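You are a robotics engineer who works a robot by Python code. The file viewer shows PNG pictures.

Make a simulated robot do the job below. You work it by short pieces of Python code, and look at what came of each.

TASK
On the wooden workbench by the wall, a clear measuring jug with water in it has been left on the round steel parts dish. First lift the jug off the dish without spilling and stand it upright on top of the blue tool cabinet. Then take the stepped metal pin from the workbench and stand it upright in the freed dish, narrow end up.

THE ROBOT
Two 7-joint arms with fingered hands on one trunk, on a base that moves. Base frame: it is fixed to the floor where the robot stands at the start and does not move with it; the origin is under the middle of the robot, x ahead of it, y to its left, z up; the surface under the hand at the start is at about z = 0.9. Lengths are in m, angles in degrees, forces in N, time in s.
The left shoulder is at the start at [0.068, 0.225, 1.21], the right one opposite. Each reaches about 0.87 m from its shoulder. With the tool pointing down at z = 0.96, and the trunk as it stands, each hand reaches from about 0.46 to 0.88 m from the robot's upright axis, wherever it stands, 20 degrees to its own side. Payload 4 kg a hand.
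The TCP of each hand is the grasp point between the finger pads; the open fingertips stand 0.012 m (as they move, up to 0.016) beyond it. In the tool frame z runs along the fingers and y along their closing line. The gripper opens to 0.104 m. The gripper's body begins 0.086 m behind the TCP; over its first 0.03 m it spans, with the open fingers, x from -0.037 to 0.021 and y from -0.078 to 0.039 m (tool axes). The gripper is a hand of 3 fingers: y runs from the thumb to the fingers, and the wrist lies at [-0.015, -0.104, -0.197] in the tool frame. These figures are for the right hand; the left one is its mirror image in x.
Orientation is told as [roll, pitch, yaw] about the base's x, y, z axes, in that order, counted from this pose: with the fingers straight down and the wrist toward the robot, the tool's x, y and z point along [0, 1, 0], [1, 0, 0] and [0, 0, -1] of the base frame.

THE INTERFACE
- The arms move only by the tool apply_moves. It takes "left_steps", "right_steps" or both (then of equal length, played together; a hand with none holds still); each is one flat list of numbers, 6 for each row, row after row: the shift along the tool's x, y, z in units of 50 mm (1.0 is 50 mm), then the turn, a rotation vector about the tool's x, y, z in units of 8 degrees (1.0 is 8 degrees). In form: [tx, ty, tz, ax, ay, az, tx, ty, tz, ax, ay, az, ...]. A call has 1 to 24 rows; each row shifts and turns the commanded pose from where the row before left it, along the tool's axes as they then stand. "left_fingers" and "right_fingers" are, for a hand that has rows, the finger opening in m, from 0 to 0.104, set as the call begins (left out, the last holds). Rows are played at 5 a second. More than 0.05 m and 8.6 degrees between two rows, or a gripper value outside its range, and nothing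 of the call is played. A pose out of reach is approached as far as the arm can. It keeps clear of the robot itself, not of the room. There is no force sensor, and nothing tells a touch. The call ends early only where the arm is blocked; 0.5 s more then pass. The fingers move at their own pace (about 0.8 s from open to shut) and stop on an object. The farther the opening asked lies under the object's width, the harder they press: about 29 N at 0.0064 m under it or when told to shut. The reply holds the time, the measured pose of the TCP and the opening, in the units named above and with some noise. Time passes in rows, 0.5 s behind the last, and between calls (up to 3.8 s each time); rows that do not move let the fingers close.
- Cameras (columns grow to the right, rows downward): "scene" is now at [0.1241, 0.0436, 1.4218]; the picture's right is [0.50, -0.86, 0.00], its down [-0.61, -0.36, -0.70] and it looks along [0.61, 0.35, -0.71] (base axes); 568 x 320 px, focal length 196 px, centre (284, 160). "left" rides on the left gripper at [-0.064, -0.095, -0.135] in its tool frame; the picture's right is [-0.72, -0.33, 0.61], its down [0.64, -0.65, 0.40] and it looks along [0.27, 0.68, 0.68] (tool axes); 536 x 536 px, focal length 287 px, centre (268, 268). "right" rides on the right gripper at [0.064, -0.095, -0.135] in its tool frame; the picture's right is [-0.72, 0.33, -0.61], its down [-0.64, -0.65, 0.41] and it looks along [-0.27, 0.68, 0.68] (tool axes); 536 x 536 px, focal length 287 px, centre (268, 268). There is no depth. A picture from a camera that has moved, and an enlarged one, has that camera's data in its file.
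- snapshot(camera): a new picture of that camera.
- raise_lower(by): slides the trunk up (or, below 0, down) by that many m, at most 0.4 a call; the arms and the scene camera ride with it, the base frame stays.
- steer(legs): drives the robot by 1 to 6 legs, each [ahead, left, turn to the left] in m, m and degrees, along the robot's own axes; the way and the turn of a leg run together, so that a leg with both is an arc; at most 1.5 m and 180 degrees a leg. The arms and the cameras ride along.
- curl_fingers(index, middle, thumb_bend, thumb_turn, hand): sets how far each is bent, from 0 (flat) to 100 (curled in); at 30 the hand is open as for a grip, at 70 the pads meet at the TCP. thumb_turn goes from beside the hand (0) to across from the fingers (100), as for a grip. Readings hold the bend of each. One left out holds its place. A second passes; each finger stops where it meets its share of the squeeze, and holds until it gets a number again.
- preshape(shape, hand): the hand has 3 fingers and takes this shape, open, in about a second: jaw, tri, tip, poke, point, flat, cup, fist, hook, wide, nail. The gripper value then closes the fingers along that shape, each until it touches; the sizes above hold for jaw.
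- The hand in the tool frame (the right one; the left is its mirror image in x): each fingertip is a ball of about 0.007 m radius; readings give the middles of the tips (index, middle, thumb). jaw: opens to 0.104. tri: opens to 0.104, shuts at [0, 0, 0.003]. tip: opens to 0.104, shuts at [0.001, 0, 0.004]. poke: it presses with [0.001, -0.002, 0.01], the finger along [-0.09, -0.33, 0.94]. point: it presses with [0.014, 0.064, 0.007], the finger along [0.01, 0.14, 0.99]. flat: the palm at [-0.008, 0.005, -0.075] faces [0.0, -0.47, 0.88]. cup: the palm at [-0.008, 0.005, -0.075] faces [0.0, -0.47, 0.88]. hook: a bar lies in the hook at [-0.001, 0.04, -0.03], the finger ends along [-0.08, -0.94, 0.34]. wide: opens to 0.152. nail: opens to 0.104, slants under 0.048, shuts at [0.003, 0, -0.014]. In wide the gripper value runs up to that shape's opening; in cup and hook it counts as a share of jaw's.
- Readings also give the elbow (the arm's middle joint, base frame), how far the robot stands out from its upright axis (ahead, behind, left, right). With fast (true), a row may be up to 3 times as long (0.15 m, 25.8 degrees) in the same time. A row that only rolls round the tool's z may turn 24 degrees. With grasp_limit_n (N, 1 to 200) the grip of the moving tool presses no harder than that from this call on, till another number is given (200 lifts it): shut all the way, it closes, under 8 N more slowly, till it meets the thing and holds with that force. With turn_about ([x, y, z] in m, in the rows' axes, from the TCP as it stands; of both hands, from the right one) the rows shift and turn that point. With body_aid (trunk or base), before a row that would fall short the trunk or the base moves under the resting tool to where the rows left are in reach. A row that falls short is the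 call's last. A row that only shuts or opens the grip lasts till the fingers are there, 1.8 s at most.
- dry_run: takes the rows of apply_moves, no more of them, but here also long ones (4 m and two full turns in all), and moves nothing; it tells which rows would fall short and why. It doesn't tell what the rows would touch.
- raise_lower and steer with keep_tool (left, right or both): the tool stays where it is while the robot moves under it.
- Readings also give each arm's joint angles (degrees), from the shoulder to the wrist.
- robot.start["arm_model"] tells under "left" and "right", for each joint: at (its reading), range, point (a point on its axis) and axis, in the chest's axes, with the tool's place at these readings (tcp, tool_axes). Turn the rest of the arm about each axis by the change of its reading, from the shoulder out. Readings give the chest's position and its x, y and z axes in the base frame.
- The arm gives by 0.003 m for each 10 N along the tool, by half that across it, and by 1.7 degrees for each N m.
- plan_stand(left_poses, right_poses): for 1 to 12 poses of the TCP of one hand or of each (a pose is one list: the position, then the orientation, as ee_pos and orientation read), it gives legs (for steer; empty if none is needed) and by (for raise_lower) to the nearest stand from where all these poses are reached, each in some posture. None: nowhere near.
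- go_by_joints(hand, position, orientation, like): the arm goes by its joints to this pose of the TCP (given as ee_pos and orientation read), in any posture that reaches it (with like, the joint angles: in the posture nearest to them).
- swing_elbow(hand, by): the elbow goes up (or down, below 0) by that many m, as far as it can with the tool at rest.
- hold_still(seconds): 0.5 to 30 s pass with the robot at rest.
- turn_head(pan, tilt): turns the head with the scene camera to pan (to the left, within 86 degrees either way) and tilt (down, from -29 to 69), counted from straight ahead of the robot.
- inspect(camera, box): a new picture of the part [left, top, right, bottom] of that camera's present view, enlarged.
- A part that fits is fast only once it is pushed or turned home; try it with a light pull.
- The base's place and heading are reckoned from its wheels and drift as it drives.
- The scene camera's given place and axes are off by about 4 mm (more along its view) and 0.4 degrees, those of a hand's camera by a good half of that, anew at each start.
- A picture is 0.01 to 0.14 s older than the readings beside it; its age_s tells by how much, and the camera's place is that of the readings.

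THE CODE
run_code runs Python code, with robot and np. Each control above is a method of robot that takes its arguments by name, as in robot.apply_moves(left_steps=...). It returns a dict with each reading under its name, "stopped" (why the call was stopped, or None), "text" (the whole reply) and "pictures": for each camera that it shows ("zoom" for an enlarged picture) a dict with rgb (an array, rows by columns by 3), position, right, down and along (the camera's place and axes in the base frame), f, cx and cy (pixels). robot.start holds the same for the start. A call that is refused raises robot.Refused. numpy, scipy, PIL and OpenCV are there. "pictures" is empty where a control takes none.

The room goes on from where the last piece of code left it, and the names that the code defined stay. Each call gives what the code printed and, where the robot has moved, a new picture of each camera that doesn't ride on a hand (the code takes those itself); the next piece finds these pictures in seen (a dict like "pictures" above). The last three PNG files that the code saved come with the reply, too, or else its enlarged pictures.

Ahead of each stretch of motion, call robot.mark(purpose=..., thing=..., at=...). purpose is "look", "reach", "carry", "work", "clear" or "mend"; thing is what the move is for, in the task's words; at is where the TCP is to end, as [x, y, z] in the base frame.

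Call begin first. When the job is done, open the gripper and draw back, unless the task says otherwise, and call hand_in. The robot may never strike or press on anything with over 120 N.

Request:
begin()

```text
The code runs in /workdir/runs/start0.
time_s: 0.0
left_ee_pos: [0.4158, 0.4497, 1.1456]
left_orientation: [-0.1, 0.0, -0.1]
left_grip_width: 0.1034
left_shape: jaw
left_bend: [30.0, 30.0, 30.0, 97.0]
left_fingertips: [[-0.0061, 0.0575, 0.0032], [0.0108, 0.0587, 0.0042], [0.0006, -0.0587, 0.0019]]
left_joint angles: [-6.8, 74.2, 43.3, 121.7, 80.7, -94.3, 18.9]
left_elbow: [0.0694, 0.5392, 1.1386]
right_ee_pos: [0.6339, -0.0556, 1.2281]
right_orientation: [-0.1, 0.2, 0.0]
right_grip_width: 0.1039
right_shape: jaw
right_bend: [30.0, 30.0, 30.0, 97.0]
right_fingertips: [[0.0062, 0.0588, 0.0031], [-0.011, 0.0588, 0.004], [-0.0007, -0.0587, 0.0024]]
right_joint angles: [93.8, 45.7, -54.8, 88.9, -112.0, 94.0, -120.9]
right_elbow: [0.3827, -0.3307, 1.3052]
trunk travel left (down, up): [-0.625, 0.315]
robot x, y, heading: [0.0013, -0.0029, -0.1]
stands out: [0.709, 0.307, 0.609, 0.405]
chest position: [0.0025, 0.0018, 1.2081]
chest axes: [[1.0, 0.0, -0.0022], [0.0, 1.0, -0.0015], [0.0022, 0.0015, 1.0]]
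head pan, tilt: [30.3, 45.1]
at 0 s; pictures: scene
```

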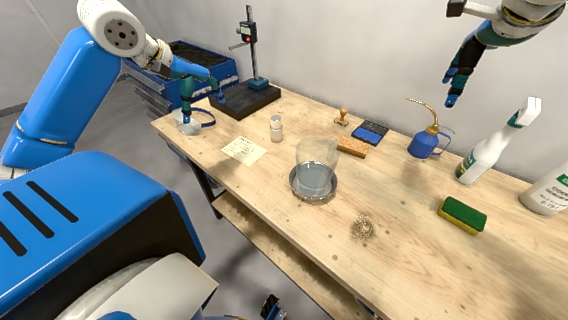

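```python
from PIL import Image
import json
print(robot.start.keys())
print(robot.start['arm_model'])
p=robot.start['pictures']['scene']
print({k:v for k,v in p.items() if k!='rgb'})
def save(p,name,s=1):
    im=Image.fromarray(np.asarray(p['rgb']).astype('uint8'))
    if s!=1: im=im.resize((int(im.width*s),int(im.height*s)),Image.LANCZOS)
    im.save(name)
save(p,'s0.png',2.5)
z1=robot.inspect(camera='scene',box=[250,100,380,220])['pictures']['zoom']
save(z1,'z1.png')
z2=robot.inspect(camera='scene',box=[110,10,300,170])['pictures']['zoom']
save(z2,'z2.png')
print({k:v for k,v in z1.items() if k!='rgb'}, z1['rgb'].shape)
```

```text
dict_keys(['stopped', 'text', 'time_s', 'left_ee_pos', 'left_orientation', 'left_grip_width', 'left_shape', 'left_bend', 'left_fingertips', 'left_joint angles', 'left_elbow', 'right_ee_pos', 'right_orientation', 'right_grip_width', 'right_shape', 'right_bend', 'right_fingertips', 'right_joint angles', 'right_elbow', 'trunk travel left (down, up)', 'robot x, y, heading', 'stands out', 'chest position', 'chest axes', 'head pan, tilt', 'pictures', 'arm_model'])
{'left': {'at': [-6.83, 74.15, 43.28, 121.7, 80.74, -94.34, 18.86], 'range': [[-66.0, 170.0], [-23.0, 147.0], [-147.0, 147.0], [2.0, 144.0], [-164.0, 164.0], [-115.0, 115.0], [-172.0, 172.0]], 'point': [[0.0673, 0.1531, 0.0013], [0.0648, 0.2231, 0.0015], [0.0587, 0.3154, -0.0242], [0.068, 0.5371, -0.067], [0.1511, 0.5318, -0.0003], [0.3047, 0.4614, 0.1368], [0.3379, 0.4615, 0.093]], 'axis': [[0.0007, -0.9549, -0.297], [0.9932, 0.0353, -0.1113], [0.0642, -0.9613, 0.268], [0.6098, -0.1748, -0.773], [-0.7058, 0.3238, -0.6301], [-0.2575, -0.9459, -0.1975], [-0.6046, -0.0017, 0.7965]], 'slides': [False, False, False, False, False, False, False], 'tcp': [0.4098, 0.4467, -0.0601], 'tool_axes':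 [[0.0001, 1.0, 0.0022], [1.0, -0.0001, 0.0035], [0.0035, 0.0022, -1.0]]}, 'right': {'at': [93.77, 45.66, -54.84, 88.95, -111.98, 93.98, -120.91], 'range': [[-66.0, 170.0], [-23.0, 147.0], [-147.0, 147.0], [2.0, 144.0], [-164.0, 164.0], [-115.0, 115.0], [-172.0, 172.0]], 'point': [[0.0673, -0.1569, 0.0008], [0.0879, -0.2204, 0.0218], [0.1721, -0.2625, 0.0407], [0.3789, -0.3348, 0.0959], [0.4426, -0.2609, 0.1392], [0.5222, -0.0748, 0.219], [0.5555, -0.0747, 0.1752]], 'axis': [[-0.0007, -0.9558, 0.2941], [0.0679, -0.2934, -0.9536], [0.8767, -0.4387, 0.1975], [-0.3298, -0.2493, 0.9105], [0.3662, 0.8552, 0.3668], [-0.6834, 0.5147, -0.5176], [0.6045, 0.0016, -0.7966]], 'slides': [False, False, False, False, False, False, False], 'tcp': [0.6274, -0.0593, 0.0221], 'tool_axes': [[-0.0001, 1.0, 0.002], [1.0, 0.0001, 0.0034], [0.0034, 0.002, -1.0]]}}
{'position': array([0.1241, 0.0436, 1.4218]), 'right': array([ 5.044e-01, -8.635e-01,  2.000e-04]), 'down': array([-0.6135, -0.3585, -0.7036]), 'along': array([ 0.6076,  0.3548, -0.7106]), 'f': 196.4, 'cx': 284.0, 'cy': 160.0, 'age_s': 0.103}
{'position': array([0.1241, 0.0436, 1.4218]), 'right': array([ 5.044e-01, -8.635e-01,  2.000e-04]), 'down': array([-0.6135, -0.3585, -0.7036]), 'along': array([ 0.6076,  0.3548, -0.7106]), 'f': 523.7, 'cx': 201.3, 'cy': 160.0, 'age_s': 0.103} (320, 568, 3)
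at 0 s; pictures: s0.png, z1.png, z2.png
```

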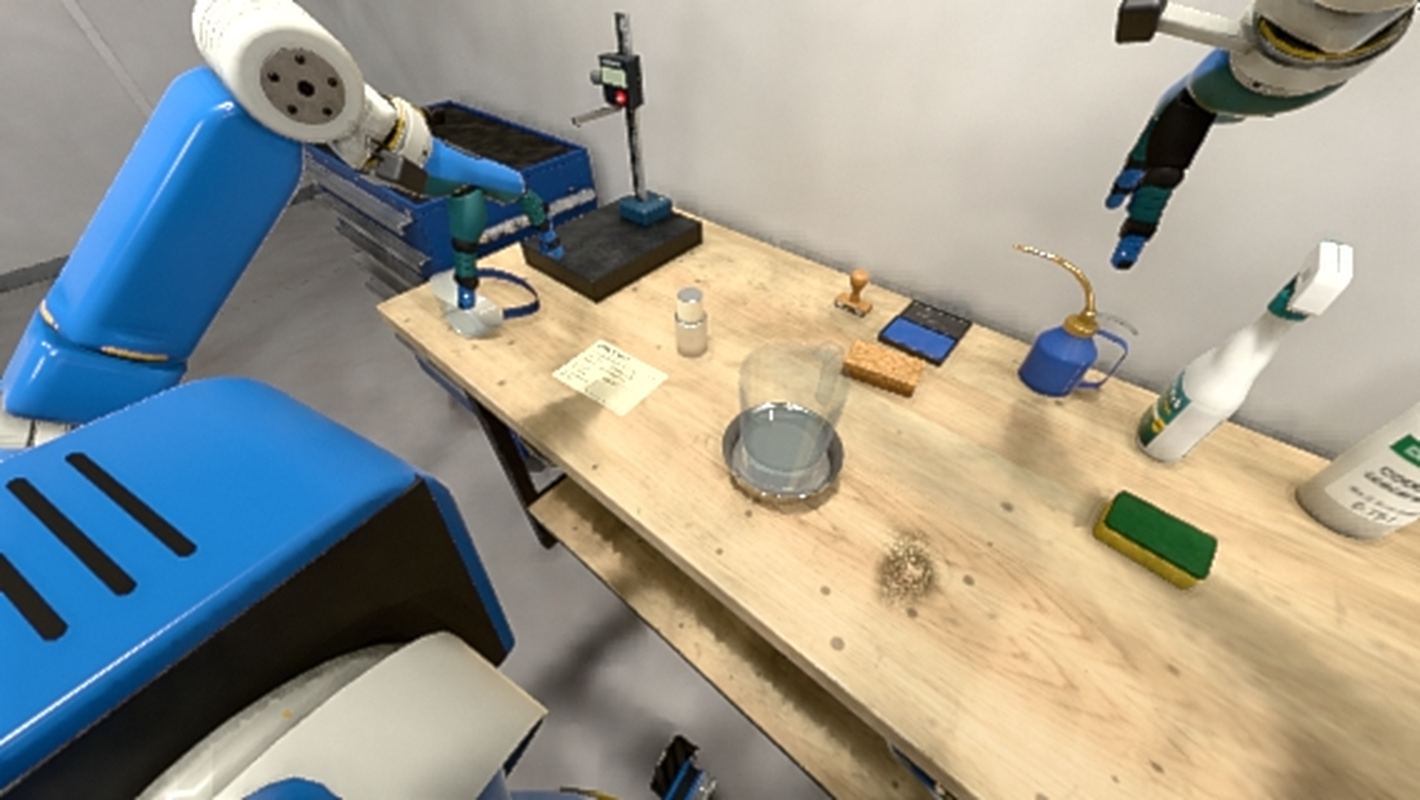

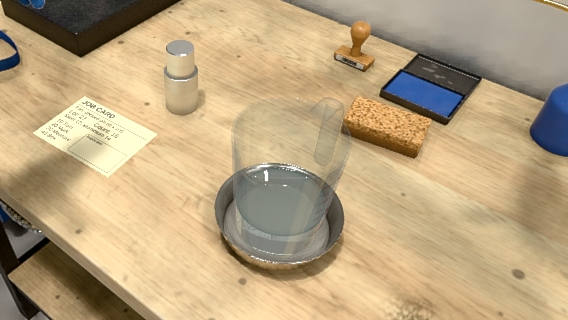

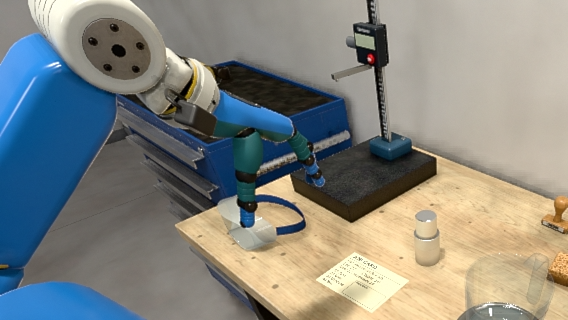

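```python
z3=robot.inspect(camera='scene',box=[282,128,348,208])['pictures']['zoom']
save(z3,'z1.png',2.5)
L0=robot.snapshot(camera='left')['pictures']['left']
R0=robot.snapshot(camera='right')['pictures']['right']
save(L0,'z2.png',1.6);save(R0,'z3.png',1.6)
for q in (z3,L0,R0): print({k:v for k,v in q.items() if k!='rgb'})
```

```text
{'position': array([0.1241, 0.0436, 1.4218]), 'right': array([ 5.044e-01, -8.635e-01,  2.000e-04]), 'down': array([-0.6135, -0.3585, -0.7036]), 'along': array([ 0.6076,  0.3548, -0.7106]), 'f': 785.6, 'cx': 160.0, 'cy': 128.0, 'age_s': 0.103}
{'position': array([0.3206, 0.3856, 1.2801]), 'right': array([-0.3274, -0.7185, -0.6138]), 'down': array([-0.6516,  0.6421, -0.4039]), 'along': array([ 0.6842,  0.2677, -0.6783]), 'f': 286.8, 'cx': 268.0, 'cy': 268.0, 'age_s': 0.116}
{'position': array([0.5392, 0.0077, 1.3629]), 'right': array([ 0.3274, -0.718 ,  0.6143]), 'down': array([-0.6533, -0.6417, -0.4017]), 'along': array([ 0.6826, -0.2699, -0.6792]), 'f': 286.8, 'cx': 268.0, 'cy': 268.0, 'age_s': 0.112}
at 0 s; pictures: z1.png, z2.png, z3.png
```

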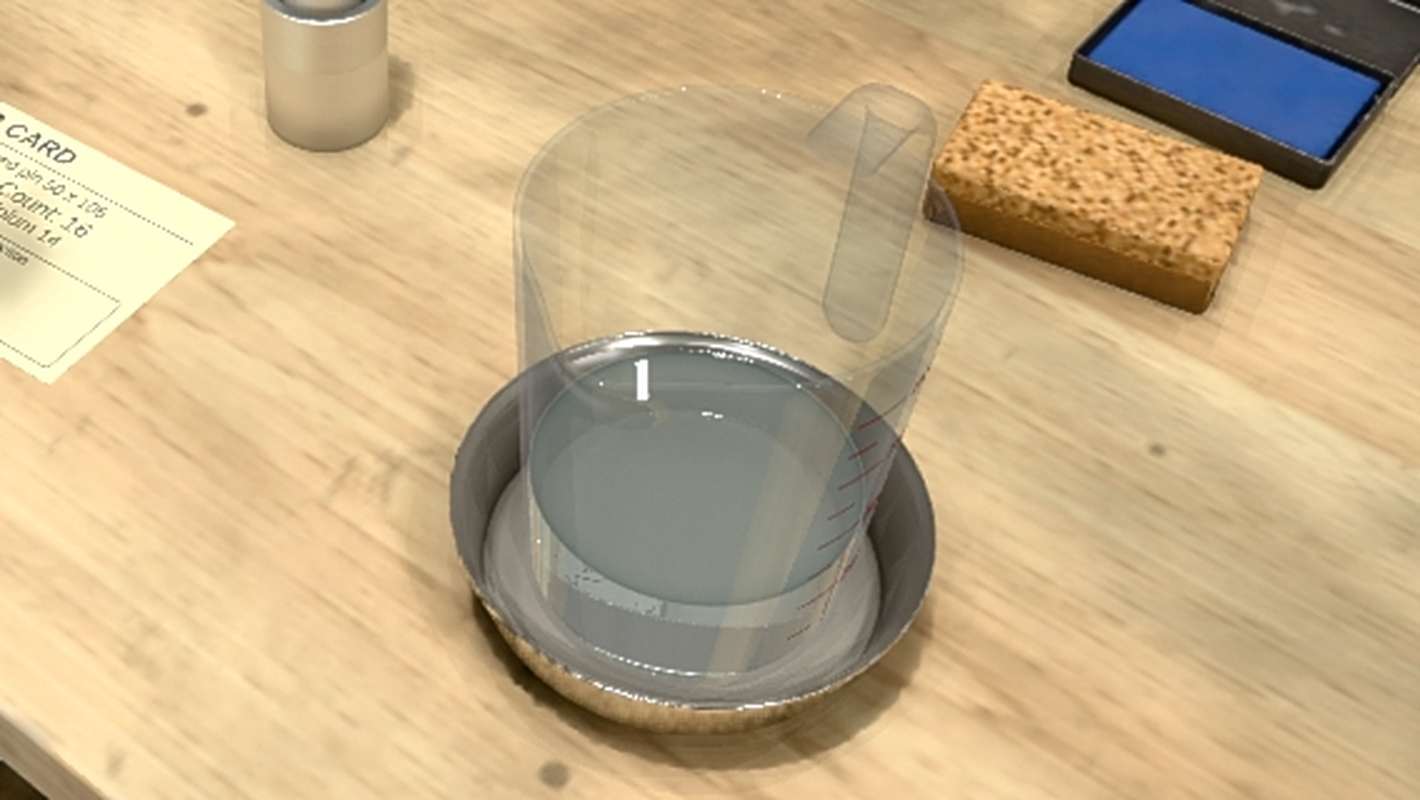

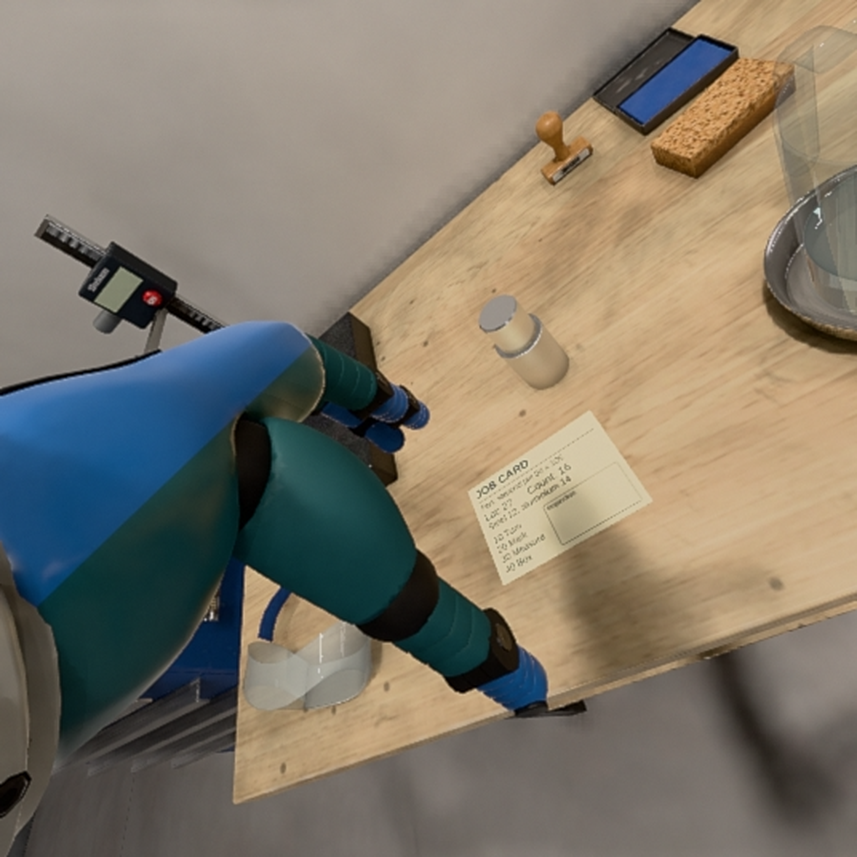

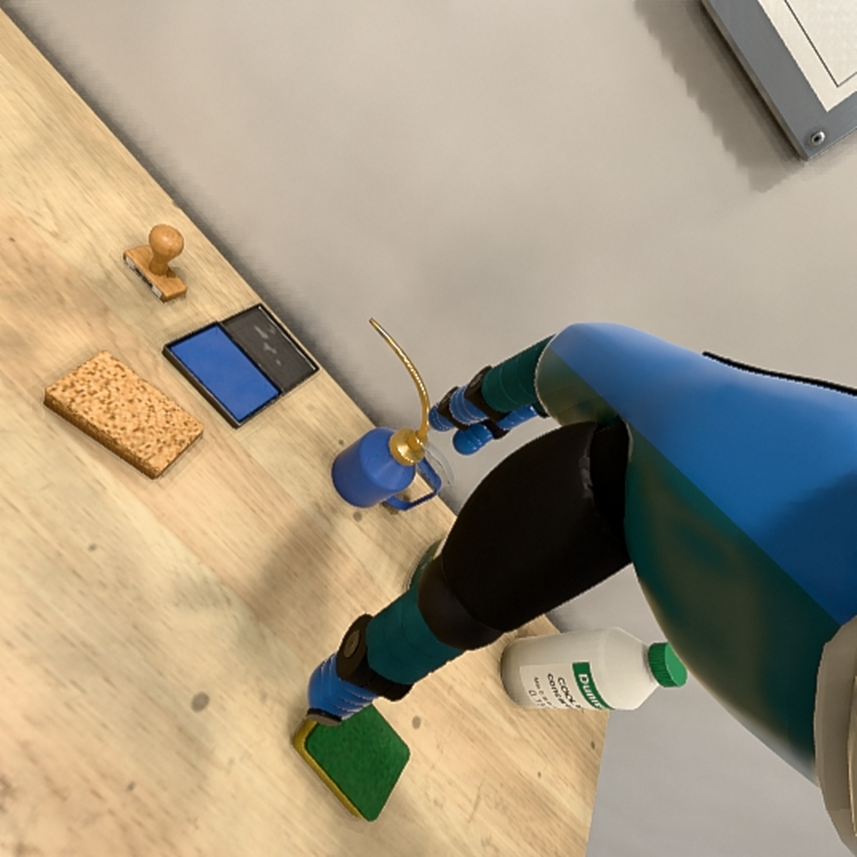

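```python
def ray(p,u,v):
    d=np.array(p['along'])+np.array(p['right'])*(u-p['cx'])/p['f']+np.array(p['down'])*(v-p['cy'])/p['f']
    return np.array(p['position']),d/np.linalg.norm(d)
def onz(p,u,v,z):
    o,d=ray(p,u,v);return o+d*(z-o[2])/d[2]
def tri(*obs):
    A=np.zeros((3,3));b=np.zeros(3);rs=[]
    for p,u,v in obs:
        o,d=ray(p,u,v);M=np.eye(3)-np.outer(d,d);A+=M;b+=M@o;rs.append((o,M))
    x=np.linalg.solve(A,b)
    return x.round(4),[round(float(np.linalg.norm(M@(x-o))),4) for o,M in rs]
def proj(p,X):
    X=np.asarray(X,float)-np.array(p['position'])
    z=X@np.array(p['along'])
    return np.stack([p['cx']+p['f']*(X@np.array(p['right']))/z,p['cy']+p['f']*(X@np.array(p['down']))/z],-1)
S0=p
zp=robot.inspect(camera='scene',box=[215,105,305,175])['pictures']['zoom']
save(zp,'z1.png',2.5)
lp=robot.inspect(camera='left',box=[280,170,420,370])['pictures']['zoom']
save(lp,'z2.png',2)
lj=robot.inspect(camera='left',box=[356,0,536,230])['pictures']['zoom']
save(lj,'z3.png',2)
for q in (zp,lp,lj): print({k:v for k,v in q.items() if k!='rgb'},q['rgb'].shape)
```

```text
{'position': array([0.1241, 0.0436, 1.4218]), 'right': array([ 5.044e-01, -8.635e-01,  2.000e-04]), 'down': array([-0.6135, -0.3585, -0.7036]), 'along': array([ 0.6076,  0.3548, -0.7106]), 'f': 897.8, 'cx': 393.7, 'cy': 251.4, 'age_s': 0.103} (320, 568, 3)
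{'position': array([0.3206, 0.3856, 1.2801]), 'right': array([-0.3274, -0.7185, -0.6138]), 'down': array([-0.6516,  0.6421, -0.4039]), 'along': array([ 0.6842,  0.2677, -0.6783]), 'f': 768.7, 'cx': 48.2, 'cy': 262.6, 'age_s': 0.116} (536, 536, 3)
{'position': array([0.3206, 0.3856, 1.2801]), 'right': array([-0.3274, -0.7185, -0.6138]), 'down': array([-0.6516,  0.6421, -0.4039]), 'along': array([ 0.6842,  0.2677, -0.6783]), 'f': 668.5, 'cx': -88.6, 'cy': 624.6, 'age_s': 0.116} (536, 536, 3)
at 0 s; pictures: z1.png, z2.png, z3.png
```

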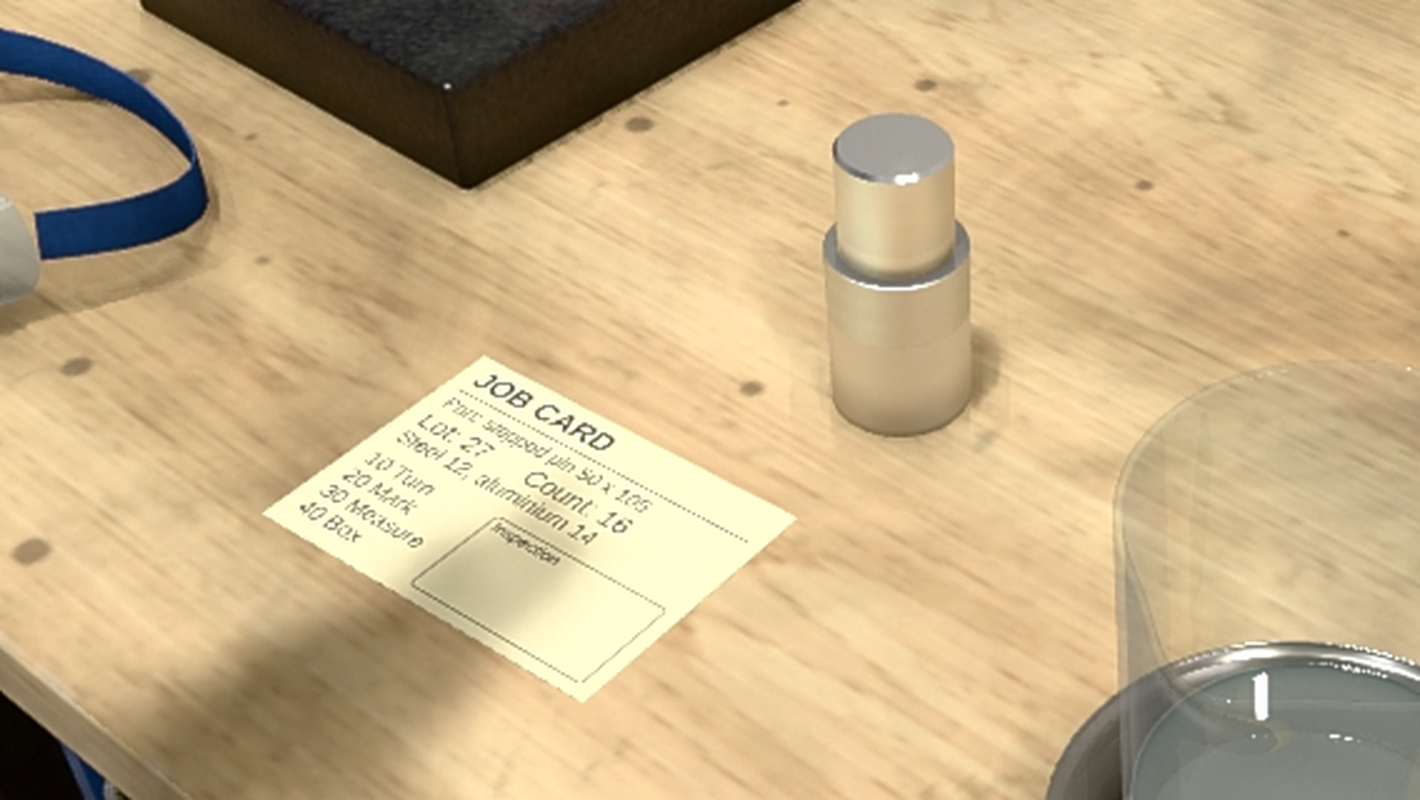

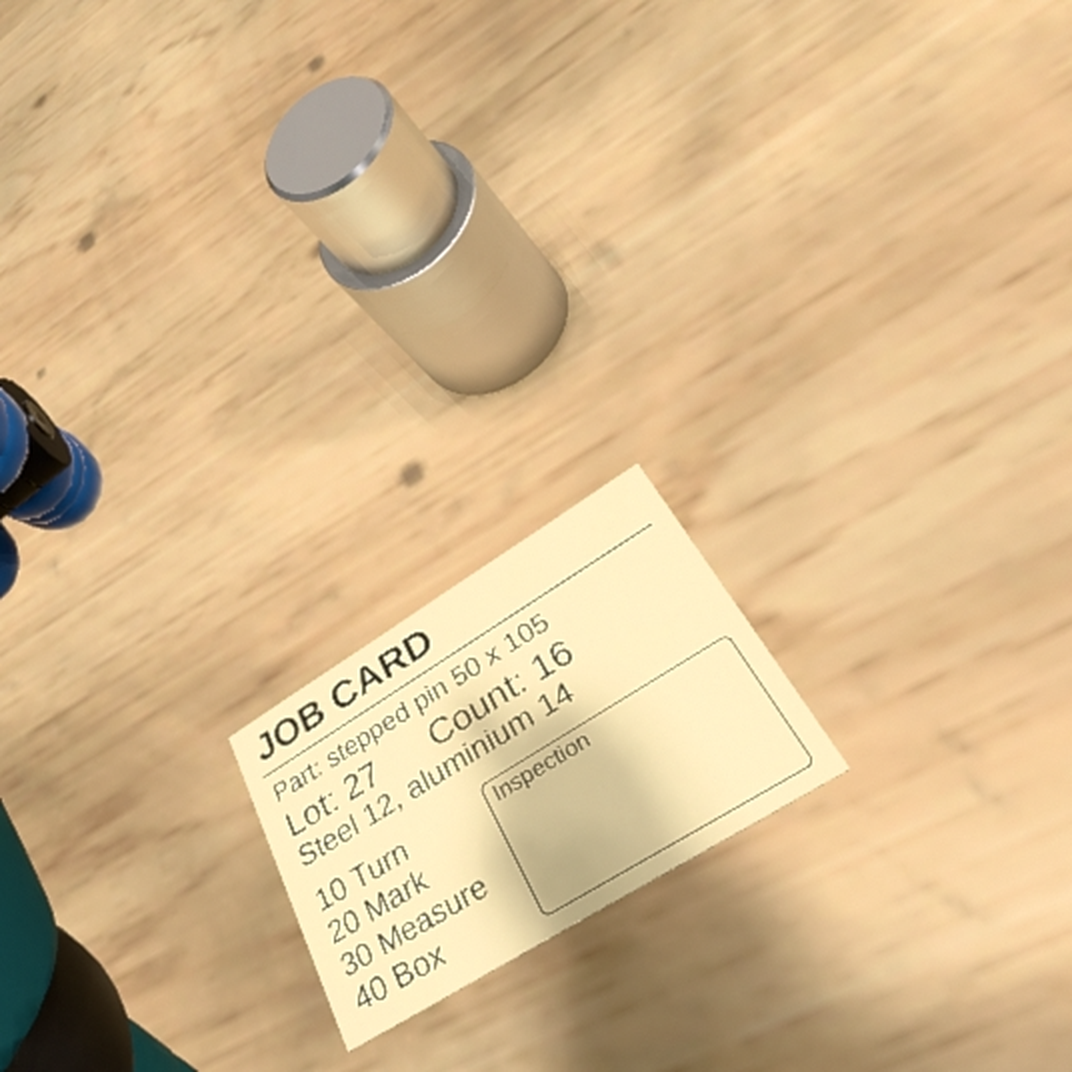

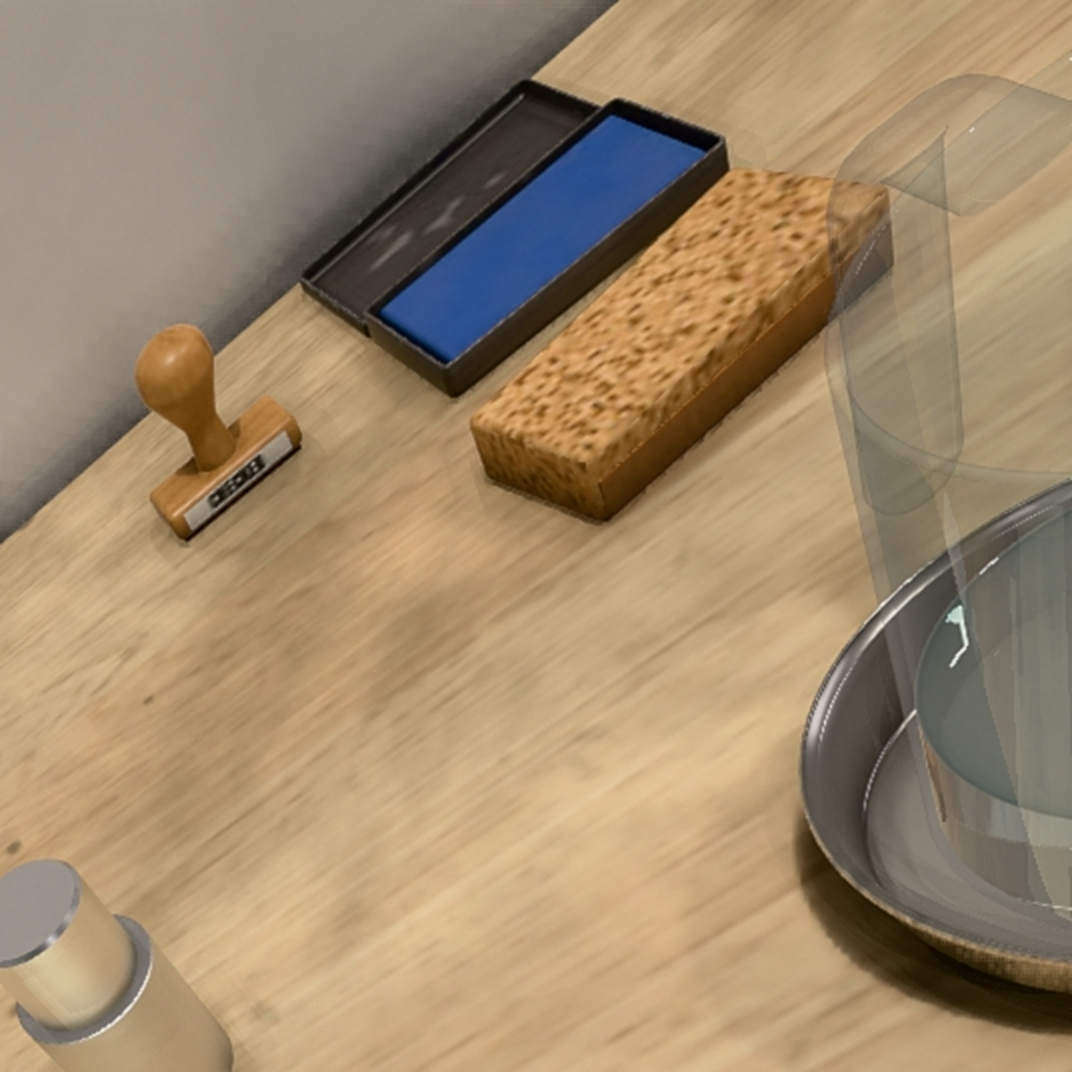

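```python
for a,b in [((485,355),(229,739)),((797,518),(639,464)),((583,703),(848,769)),((262,514),(349,1051)),((751,388),(412,474)),((926,85),(87,241)),((894,147),(328,138))]:
    print(tri((zp,a[0]/2.5,a[1]/2.5),(lp,b[0]/2,b[1]/2)))
# cork block, three cameras
print('cork',tri((z3,988/2.5,79/2.5),(lj,471/2,418/2),(R0,105/1.6,351/1.6)))
print('cork',tri((z3,1262/2.5,167/2.5),(lj,737/2,168/2),(R0,203/1.6,429/1.6)))
print('pad',tri((z3,1072/2.5,58/2.5),(lj,450/2,370/2),(R0,163/1.6,347/1.6)))
```

```text
(array([0.5845, 0.5222, 0.915 ]), [0.0015, 0.0015])
(array([0.5734, 0.3803, 0.9094]), [0.0017, 0.0017])
(array([0.4715, 0.3919, 0.9078]), [0.0006, 0.0006])
(array([0.4827, 0.5328, 0.9146]), [0.0003, 0.0003])
(array([0.6209, 0.4315, 0.911 ]), [0.0018, 0.0018])
(array([0.8219, 0.4805, 0.9109]), [0.0029, 0.0029])
(array([0.6472, 0.3845, 1.0107]), [0.0031, 0.0031])
cork (array([0.7731, 0.1523, 0.9311]), [0.004, 0.0028, 0.002])
cork (array([0.7706, 0.0461, 0.932 ]), [0.005, 0.0034, 0.003])
pad (array([0.8214, 0.1295, 0.9181]), [0.0041, 0.0031, 0.0016])
at 0 s; pictures: none, as the robot has not moved
```

```python
from scipy.optimize import least_squares
def fitc(obs,z=None,x0=(0.55,0.15,0.93,0.08)):
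    def res(x):
        zz=x[2] if z is None else z
        r=[]
        for p,pts,s in obs:
            for u,v in pts:
                X=onz(p,u/s,v/s,zz); r.append(np.hypot(X[0]-x[0],X[1]-x[1])-x[3])
        return r
    s=least_squares(res,x0); x=s.x.copy()
    if z is not None:x[2]=z
    return x.round(4),round(float(np.std(s.fun)),4)
dishS=[(450,497),(470,420),(520,375),(600,340),(680,330),(770,345),(850,385),(910,455),(935,540),(915,615),(850,675),(720,710),(600,690),(520,635),(470,570)]
dishL=[(803,760),(826,680),(880,603),(960,540),(1070,482),(815,830),(870,890),(960,935),(1070,955)]
print('dish',fitc([(z3,dishS,2.5),(lj,dishL,2)]))
for z in (0.92,0.93,0.94):print(fitc([(z3,dishS,2.5)],z))
rimS=[(514,210),(540,150),(600,105),(700,86),(800,98),(950,210),(964,255),(945,310),(880,362),(830,380)]
for z in (1.02,1.03,1.04,1.05,1.06,1.07):print('rim',fitc([(z3,rimS,2.5)],z))
watS=[(533,455),(560,395),(620,360),(690,352),(780,375),(845,435),(866,500),(840,565),(720,604),(620,580),(555,520)]
watL=[(917,700),(925,640),(960,590),(1010,552),(935,745),(990,795),(1060,815)]
print('water',fitc([(z3,watS,2.5),(lj,watL,2)]))
for z in (0.93,0.94,0.95):print('wat',fitc([(z3,watS,2.5)],z))
botS=[(545,595),(580,645),(650,672),(720,678),(800,645),(828,600)]
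for z in (0.908,0.912):print('bot',fitc([(z3,botS,2.5)],z))
print('handle bottom',tri((z3,857/2.5,315/2.5),(lj,910/2,475/2)))
print('handle top',tri((z3,895/2.5,112/2.5),(lj,895/2,165/2)))
zc=robot.inspect(camera='scene',box=[110,20,250,130])['pictures']['zoom']
save(zc,'z1.png',2.5)
zj=robot.inspect(camera='scene',box=[290,130,344,184])['pictures']['zoom']
a=np.asarray(zj['rgb']).astype(float)
import cv2
g=cv2.createCLAHE(4,(4,4)).apply(cv2.cvtColor(np.asarray(zj['rgb']).astype('uint8'),cv2.COLOR_RGB2LAB)[...,0])
Image.fromarray(g).resize((1420,800),Image.LANCZOS).save('z2.png')
```

```text
dish (array([0.5046, 0.1624, 0.9469, 0.0744]), 0.0023)
(array([0.5284, 0.1686, 0.92  , 0.0796]), 0.0008)
(array([0.5203, 0.1661, 0.93  , 0.078 ]), 0.0008)
(array([0.5123, 0.1636, 0.94  , 0.0764]), 0.0008)
rim (array([0.554 , 0.1772, 1.02  , 0.0671]), 0.0004)
rim (array([0.5433, 0.1739, 1.03  , 0.0654]), 0.0004)
rim (array([0.5326, 0.1706, 1.04  , 0.0637]), 0.0004)
rim (array([0.5219, 0.1673, 1.05  , 0.0621]), 0.0004)
rim (array([0.5112, 0.1639, 1.06  , 0.0604]), 0.0004)
rim (array([0.5005, 0.1606, 1.07  , 0.0587]), 0.0004)
water (array([0.5065, 0.1621, 0.9611, 0.0502]), 0.002)
wat (array([0.5342, 0.1696, 0.93  , 0.054 ]), 0.0009)
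wat (array([0.5258, 0.1671, 0.94  , 0.0529]), 0.0009)
wat (array([0.5175, 0.1645, 0.95  , 0.0518]), 0.0009)
bot (array([0.5162, 0.1654, 0.908 , 0.0492]), 0.0007)
bot (array([0.5132, 0.1645, 0.912 , 0.0488]), 0.0007)
handle bottom (array([0.5994, 0.1457, 0.954 ]), [0.003, 0.003])
handle top (array([0.5955, 0.1477, 1.0417]), [0.0041, 0.0041])
at 0 s; pictures: z1.png, z2.png
```

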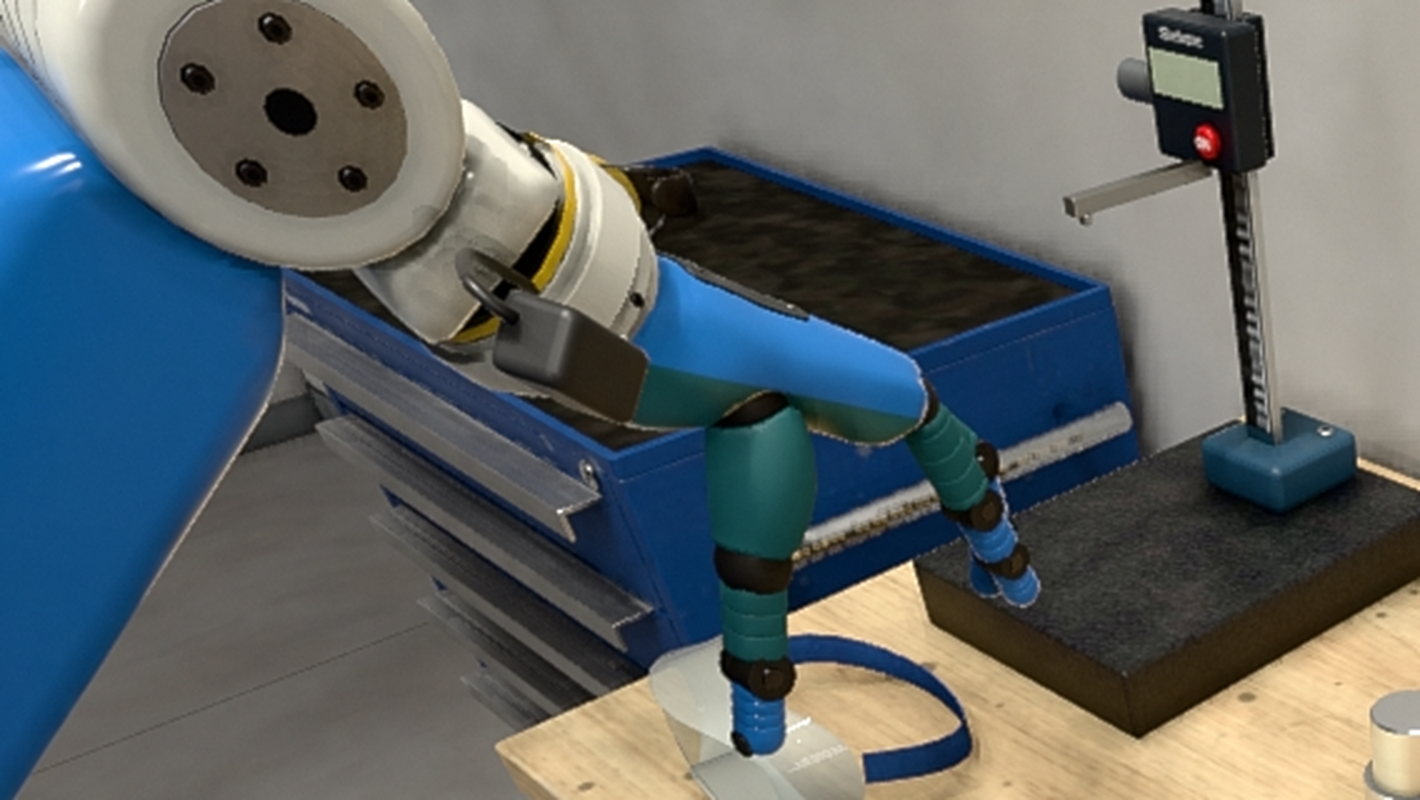

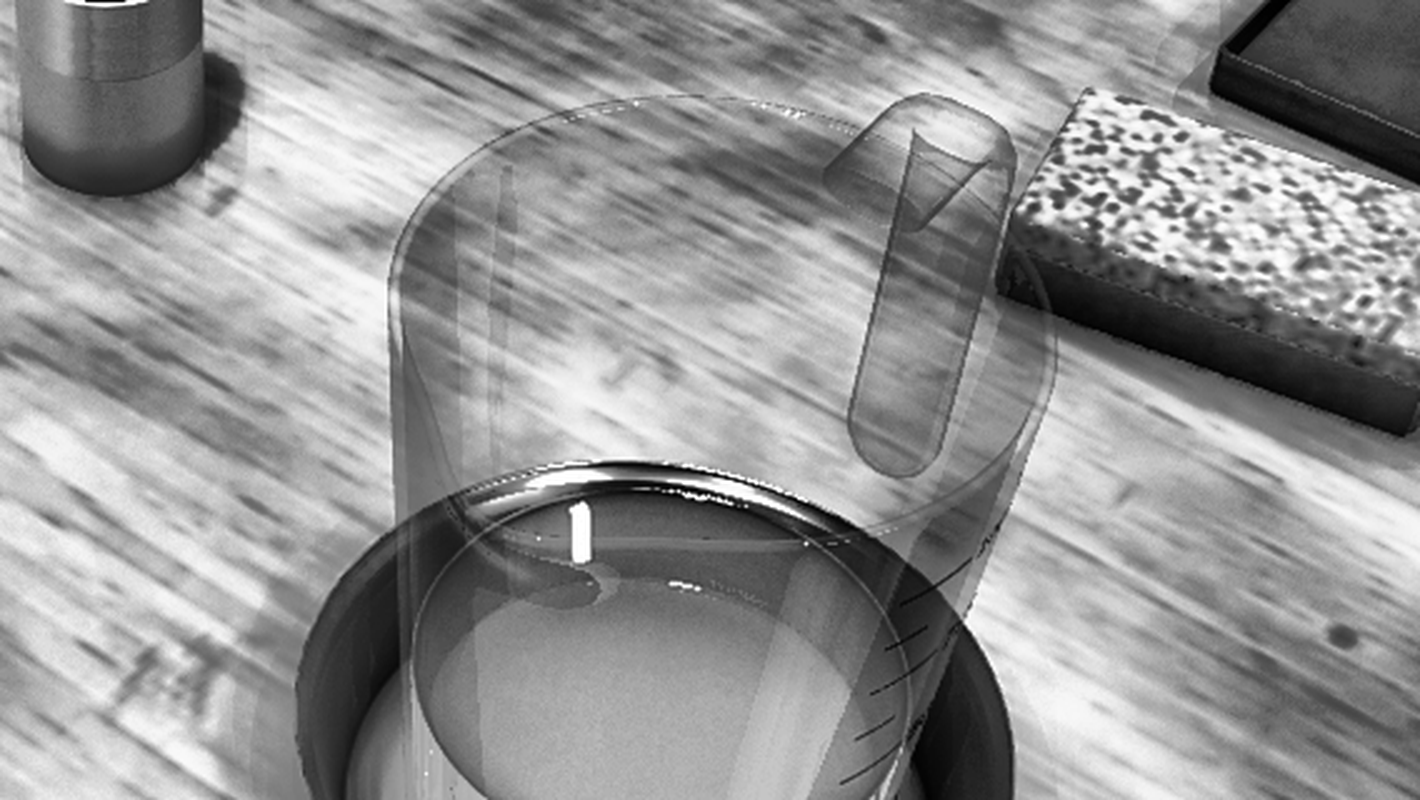

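```python
for z in (0.9,0.95,1.0,1.05):
    print(z,[onz(zc,u/2.5,v/2.5,z).round(3) for u,v in [(615,462),(1108,287),(707,150),(288,272)]])
print('bench front-left corner',onz(zc,497/2.5,745/2.5,0.907),onz(L0,233/1.6,802/1.6,0.907))
print('front edge',onz(S0,700/2.5,568/2.5,0.907),onz(S0,975/2.5,798/2.5,0.907))
print('back edge',onz(S0,760/2.5,240/2.5,0.907),onz(S0,1280/2.5,440/2.5,0.907),onz(R0,0,5/1.6,0.907))
print('gauge button',tri((zc,1206/2.5,142/2.5),(L0,152/1.6,298/1.6)))
print('gauge top',tri((S0,621/2.5,14/2.5),(L0,42/1.6,225/1.6)))
lc=robot.inspect(camera='left',box=[20,340,200,520])['pictures']['zoom']
save(lc,'z1.png',2)
sc=robot.inspect(camera='scene',box=[110,100,310,320])['pictures']['zoom']
save(sc,'z2.png',2.5)
```

```text
0.9 [array([0.776, 1.249, 0.9  ]), array([1.308, 1.168, 0.9  ]), array([1.438, 1.946, 0.9  ]), array([0.903, 1.951, 0.9  ])]
0.95 [array([0.714, 1.134, 0.95 ]), array([1.195, 1.06 , 0.95 ]), array([1.312, 1.764, 0.95 ]), array([0.828, 1.768, 0.95 ])]
1.0 [array([0.651, 1.018, 1.   ]), array([1.081, 0.952, 1.   ]), array([1.186, 1.582, 1.   ]), array([0.754, 1.586, 1.   ])]
1.05 [array([0.589, 0.903, 1.05 ]), array([0.968, 0.845, 1.05 ]), array([1.06 , 1.399, 1.05 ]), array([0.679, 1.403, 1.05 ])]
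bench front-left corner [0.4660409  0.94554092 0.907     ] [0.46784118 0.93481336 0.907     ]
front edge [0.33373961 0.17873176 0.907     ] [ 0.27785179 -0.11791131  0.907     ]
back edge [1.04276291 0.45399554 0.907     ] [ 0.89069727 -0.41027862  0.907     ] [1.04562685 0.52118562 0.907     ]
gauge button (array([0.8691, 0.6534, 1.1849]), [0.0042, 0.0042])
gauge top (array([0.9135, 0.6675, 1.2932]), [0.005, 0.005])
at 0 s; pictures: z1.png, z2.png
```

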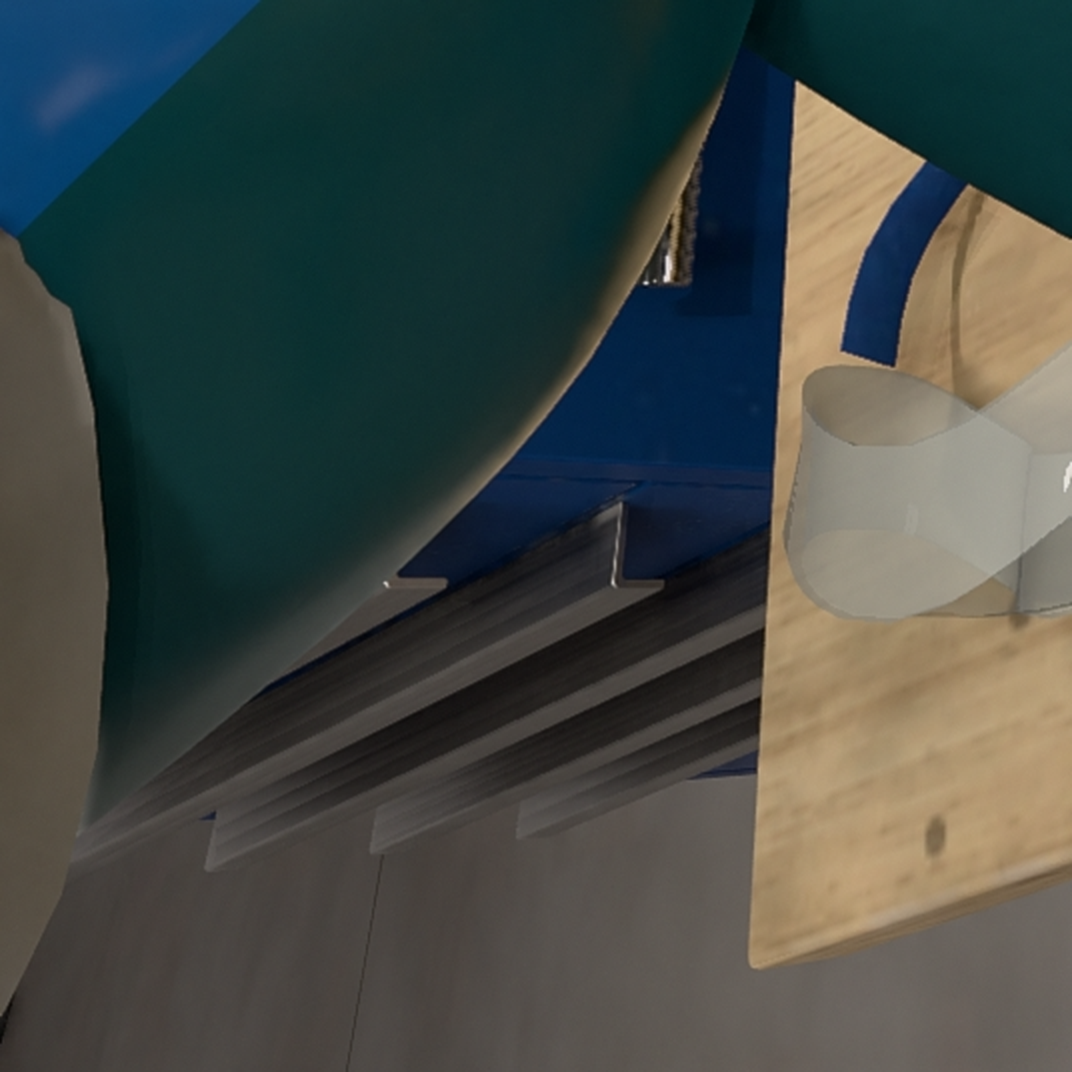

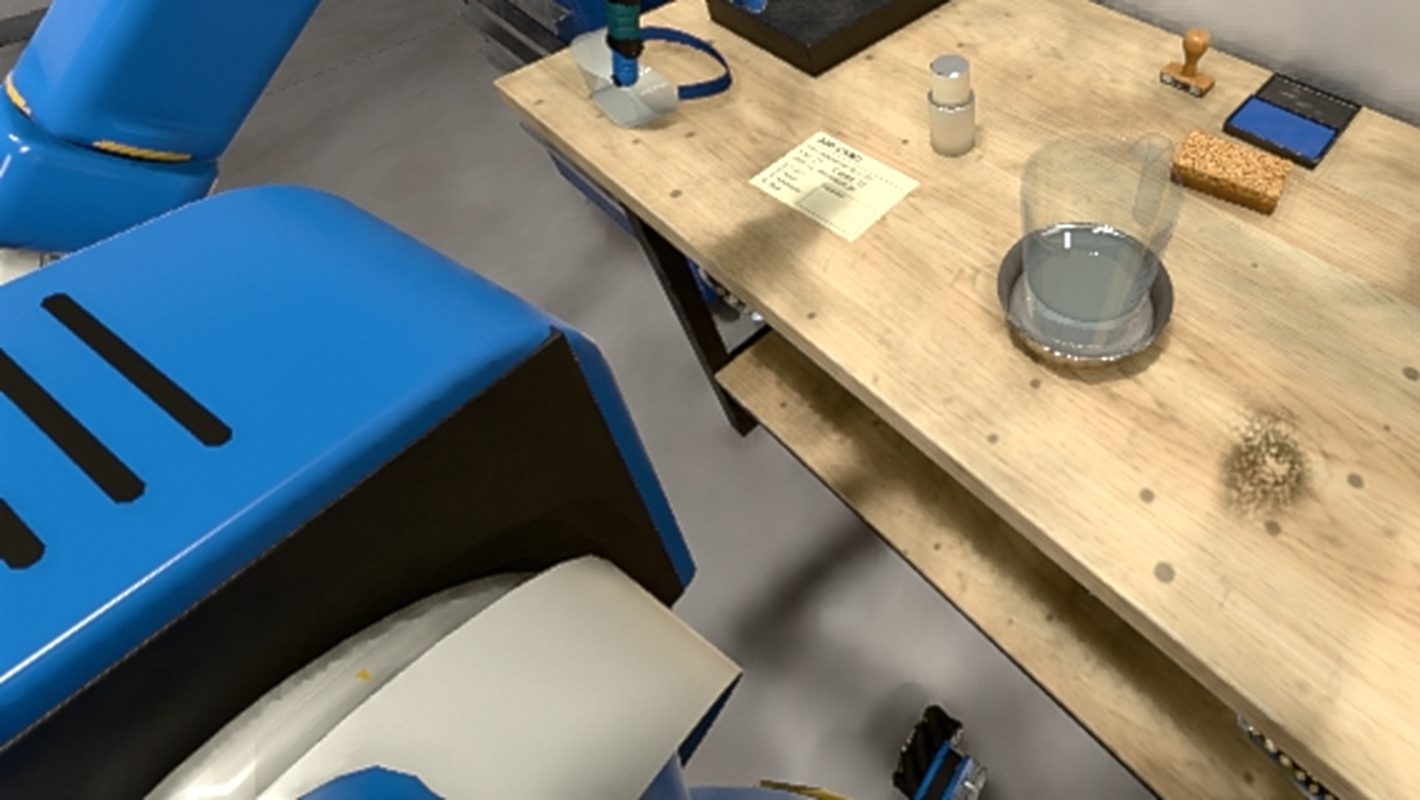

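```python
for a,b in [((574,541),(446,585)),((618,654),(663,587)),((652,610),(621,505)),((563,514),(389,582))]:
    print(tri((zc,a[0]/2.5,a[1]/2.5),(lc,b[0]/2,b[1]/2)))
for z in (0.96,0.97,0.98):
    print(z,[onz(zc,u/2.5,v/2.5,z).round(3) for u,v in [(615,462),(1108,287),(707,150)]])
from scipy.spatial.transform import Rotation as Rot, Slerp
R0m=np.array([[0,1,0],[1,0,0],[0,0,-1.]]).T
def ori2R(o): return Rot.from_euler('xyz',o,degrees=True).as_matrix()@R0m
def R2ori(R): return Rot.from_matrix(R@R0m.T).as_euler('xyz',degrees=True)
def sideR(head,pitch=0,hand='left'):
    h=np.radians(head);pt=np.radians(pitch)
    z=np.array([np.cos(h)*np.cos(pt),np.sin(h)*np.cos(pt),-np.sin(pt)])
    y=np.array([-np.sin(h),np.cos(h),0.])*(1 if hand=='left' else -1)
    return np.stack([np.cross(y,z),y,z],1)
def rows_from(p0,Rm0,poses):
    rows=[];p=np.array(p0,float);R=Rm0
    for q,Q in poses:
        t=R.T@(np.array(q)-p)/0.05
        a=Rot.from_matrix(R.T@Q).as_rotvec(degrees=True)/8
        rows+=list(t)+list(a);p=np.array(q,float);R=Q
    return [float(x) for x in rows]
st=robot.start
pl=np.array(st['left_ee_pos']);Rl=ori2R(st['left_orientation'])
JC=np.array([0.513,0.164,1.0])
for head in (-15,-30,-45,-60):
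  for pitch in (0,15):
    Rg=sideR(head,pitch)
    pre=JC-0.11*Rg[:,2]
    r=robot.dry_run(left_steps=rows_from(pl,Rl,[(pre,Rg),(JC,Rg),(JC+[0,0,0.13],Rg)]))
    print(head,pitch,R2ori(Rg).round(1),r['text'])
```

```text
(array([0.6246, 1.0573, 0.9434]), [0.0036, 0.0036])
(array([0.6361, 1.0891, 0.8395]), [0.0054, 0.0054])
(array([0.6491, 1.0444, 0.8834]), [0.0026, 0.0026])
(array([0.6391, 1.0855, 0.9499]), [0.0034, 0.0034])
0.96 [array([0.701, 1.111, 0.96 ]), array([1.172, 1.039, 0.96 ]), array([1.287, 1.727, 0.96 ])]
0.97 [array([0.689, 1.088, 0.97 ]), array([1.149, 1.017, 0.97 ]), array([1.262, 1.691, 0.97 ])]
0.98 [array([0.676, 1.064, 0.98 ]), array([1.127, 0.995, 0.98 ]), array([1.236, 1.654, 0.98 ])]
-15 0 [-90.   0.  75.] left hand would fall short: row 1, 2, 3 (row 1: joint 4 at its end (1 is at the shoulder); short by 0.194 m and 74.0 degrees; another posture of the arm reaches the last pose; with body_aid the robot looks for a place from which the rows are in reach)
left fingertips at the last pose, as now bent (base frame): [[0.529, 0.219, 1.137], [0.53, 0.22, 1.12], [0.498, 0.106, 1.131]]
-15 15 [-75.   0.  75.] left hand would fall short: row 1, 2, 3 (row 1: joint 4 at its end (1 is at the shoulder); short by 0.186 m and 67.0 degrees; the last pose is in reach with the trunk moved by 0.05 m; with body_aid the robot looks for a place from which the rows are in reach)
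left fingertips at the last pose, as now bent (base frame): [[0.531, 0.218, 1.136], [0.528, 0.22, 1.119], [0.498, 0.106, 1.13]]
-30 0 [-90.   0.  60.] left hand would fall short: row 1, 2, 3 (row 1: joint 1, 4 at its end (1 is at the shoulder); short by 0.137 m and 53.0 degrees; the last pose is in reach with the trunk moved by 0.05 m; with body_aid the robot looks for a place from which the rows are in reach)
left fingertips at the last pose, as now bent (base frame): [[0.543, 0.212, 1.137], [0.544, 0.213, 1.12], [0.484, 0.111, 1.13]]
-30 15 [-75.   0.  60.] left hand would fall short: row 1, 2, 3 (row 1: joint 4 at its end (1 is at the shoulder); short by 0.147 m and 53.0 degrees; the last pose is in reach with the trunk moved by 0.1 m; with body_aid the robot looks for a place from which the rows are in reach)
left fingertips at the last pose, as now bent (base frame): [[0.544, 0.212, 1.136], [0.542, 0.214, 1.119], [0.484, 0.111, 1.13]]
-45 0 [-90.   0.  45.] left hand would fall short: row 3 (row 3: joint 4 at its end (1 is at the shoulder); short by 0.012 m and 0.0 degrees; another posture of the arm reaches the last pose; with body_aid the robot looks for a place from which the rows are in reach)
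left fingertips at the last pose, as now bent (base frame): [[0.554, 0.203, 1.137], [0.556, 0.203, 1.12], [0.471, 0.12, 1.13]]
-45 15 [-75.   0.  45.] left hand would fall short: row 1, 2, 3 (row 1: joint 1, 4 at its end (1 is at the shoulder); short by 0.065 m and 23.0 degrees; the last pose is in reach with the trunk moved by 0.05 m; with body_aid the robot looks for a place from which the rows are in reach)
left fingertips at the last pose, as now bent (base frame): [[0.555, 0.201, 1.136], [0.554, 0.205, 1.119], [0.471, 0.12, 1.13]]
-60 0 [-90.   0.  30.] every row is in reach
left fingertips at the last pose, as now bent (base frame): [[0.563, 0.19, 1.137], [0.564, 0.19, 1.12], [0.461, 0.132, 1.131]]
-60 15 [-75.   0.  30.] every row is in reach
left fingertips at the last pose, as now bent (base frame): [[0.564, 0.189, 1.136], [0.563, 0.192, 1.119], [0.461, 0.132, 1.13]]
at 0 s; pictures: scene
```

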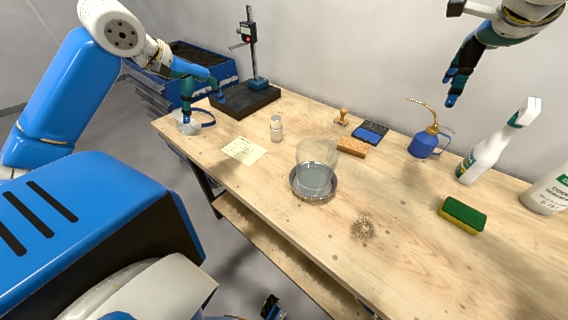

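```python
def onplane_tool(p,u,v,P,R,x=0):
    o,d=ray(p,u,v);o=R.T@(o-P);d=R.T@d
    return (o+d*(x-o[0])/d[0]).round(3)
print('thumb inner edge')
for u,v in [(800,410),(816,490),(797,560),(788,620),(795,680),(786,740)]:
    print(onplane_tool(zc,u/2.5,v/2.5,pl,Rl))
print('thumb centre')
for u,v in [(757,410),(755,570),(757,678),(760,740)]:
    print(onplane_tool(zc,u/2.5,v/2.5,pl,Rl))
print('palm / finger')
for u,v in [(830,437),(880,442),(910,440),(945,510),(975,560),(1005,598)]:
    print(onplane_tool(zc,u/2.5,v/2.5,pl,Rl,-0.008))
print('left cam thumb inner')
for u,v in [(290,418),(370,470),(415,550),(440,580),(490,612),(535,655)]:
    print(onplane_tool(L0,u/1.6,v/1.6,pl,Rl))
print('leg foot',onz(sc,742/2.5,432/2.5,0),'wheel',onz(sc,935/2.5,712/2.5,0.08))
print('scriber tip',onz(zc,1070/2.5,207/2.5,1.15))
print('spray',onz(S0,1165/2.5,440/2.5,0.907),'sponge',onz(S0,1155/2.5,545/2.5,0.92))
print('spout', onz(z3,590/2.5,392/2.5,1.058))
```

```text
thumb inner edge
[ 0.    -0.009 -0.093]
[-0.    -0.013 -0.068]
[-0.    -0.028 -0.051]
[ 0.    -0.038 -0.035]
[ 0.    -0.044 -0.015]
[ 0.    -0.055  0.003]
thumb centre
[ 0.    -0.023 -0.098]
[ 0.    -0.043 -0.054]
[ 0.    -0.056 -0.022]
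[ 0.    -0.064 -0.003]
palm / finger
[-0.008 -0.007 -0.085]
[-0.008  0.011 -0.077]
[-0.008  0.022 -0.073]
[-0.008  0.029 -0.046]
[-0.008  0.036 -0.024]
[-0.008  0.045 -0.005]
left cam thumb inner
[ 0.     0.014 -0.068]
[ 0.     0.007 -0.037]
[ 0.    -0.022 -0.027]
[ 0.    -0.031 -0.02 ]
[ 0.    -0.038  0.004]
[ 0.    -0.051  0.022]
leg foot [0.52017984 0.86781835 0.        ] wheel [0.29496294 0.22314419 0.08      ]
scriber tip [0.83734114 0.74099323 1.15      ]
spray [ 0.81143339 -0.2746364   0.907     ] sponge [ 0.60697221 -0.24805327  0.92      ]
spout [0.43727598 0.17112277 1.058     ]
at 0 s; pictures: none, as the robot has not moved
```

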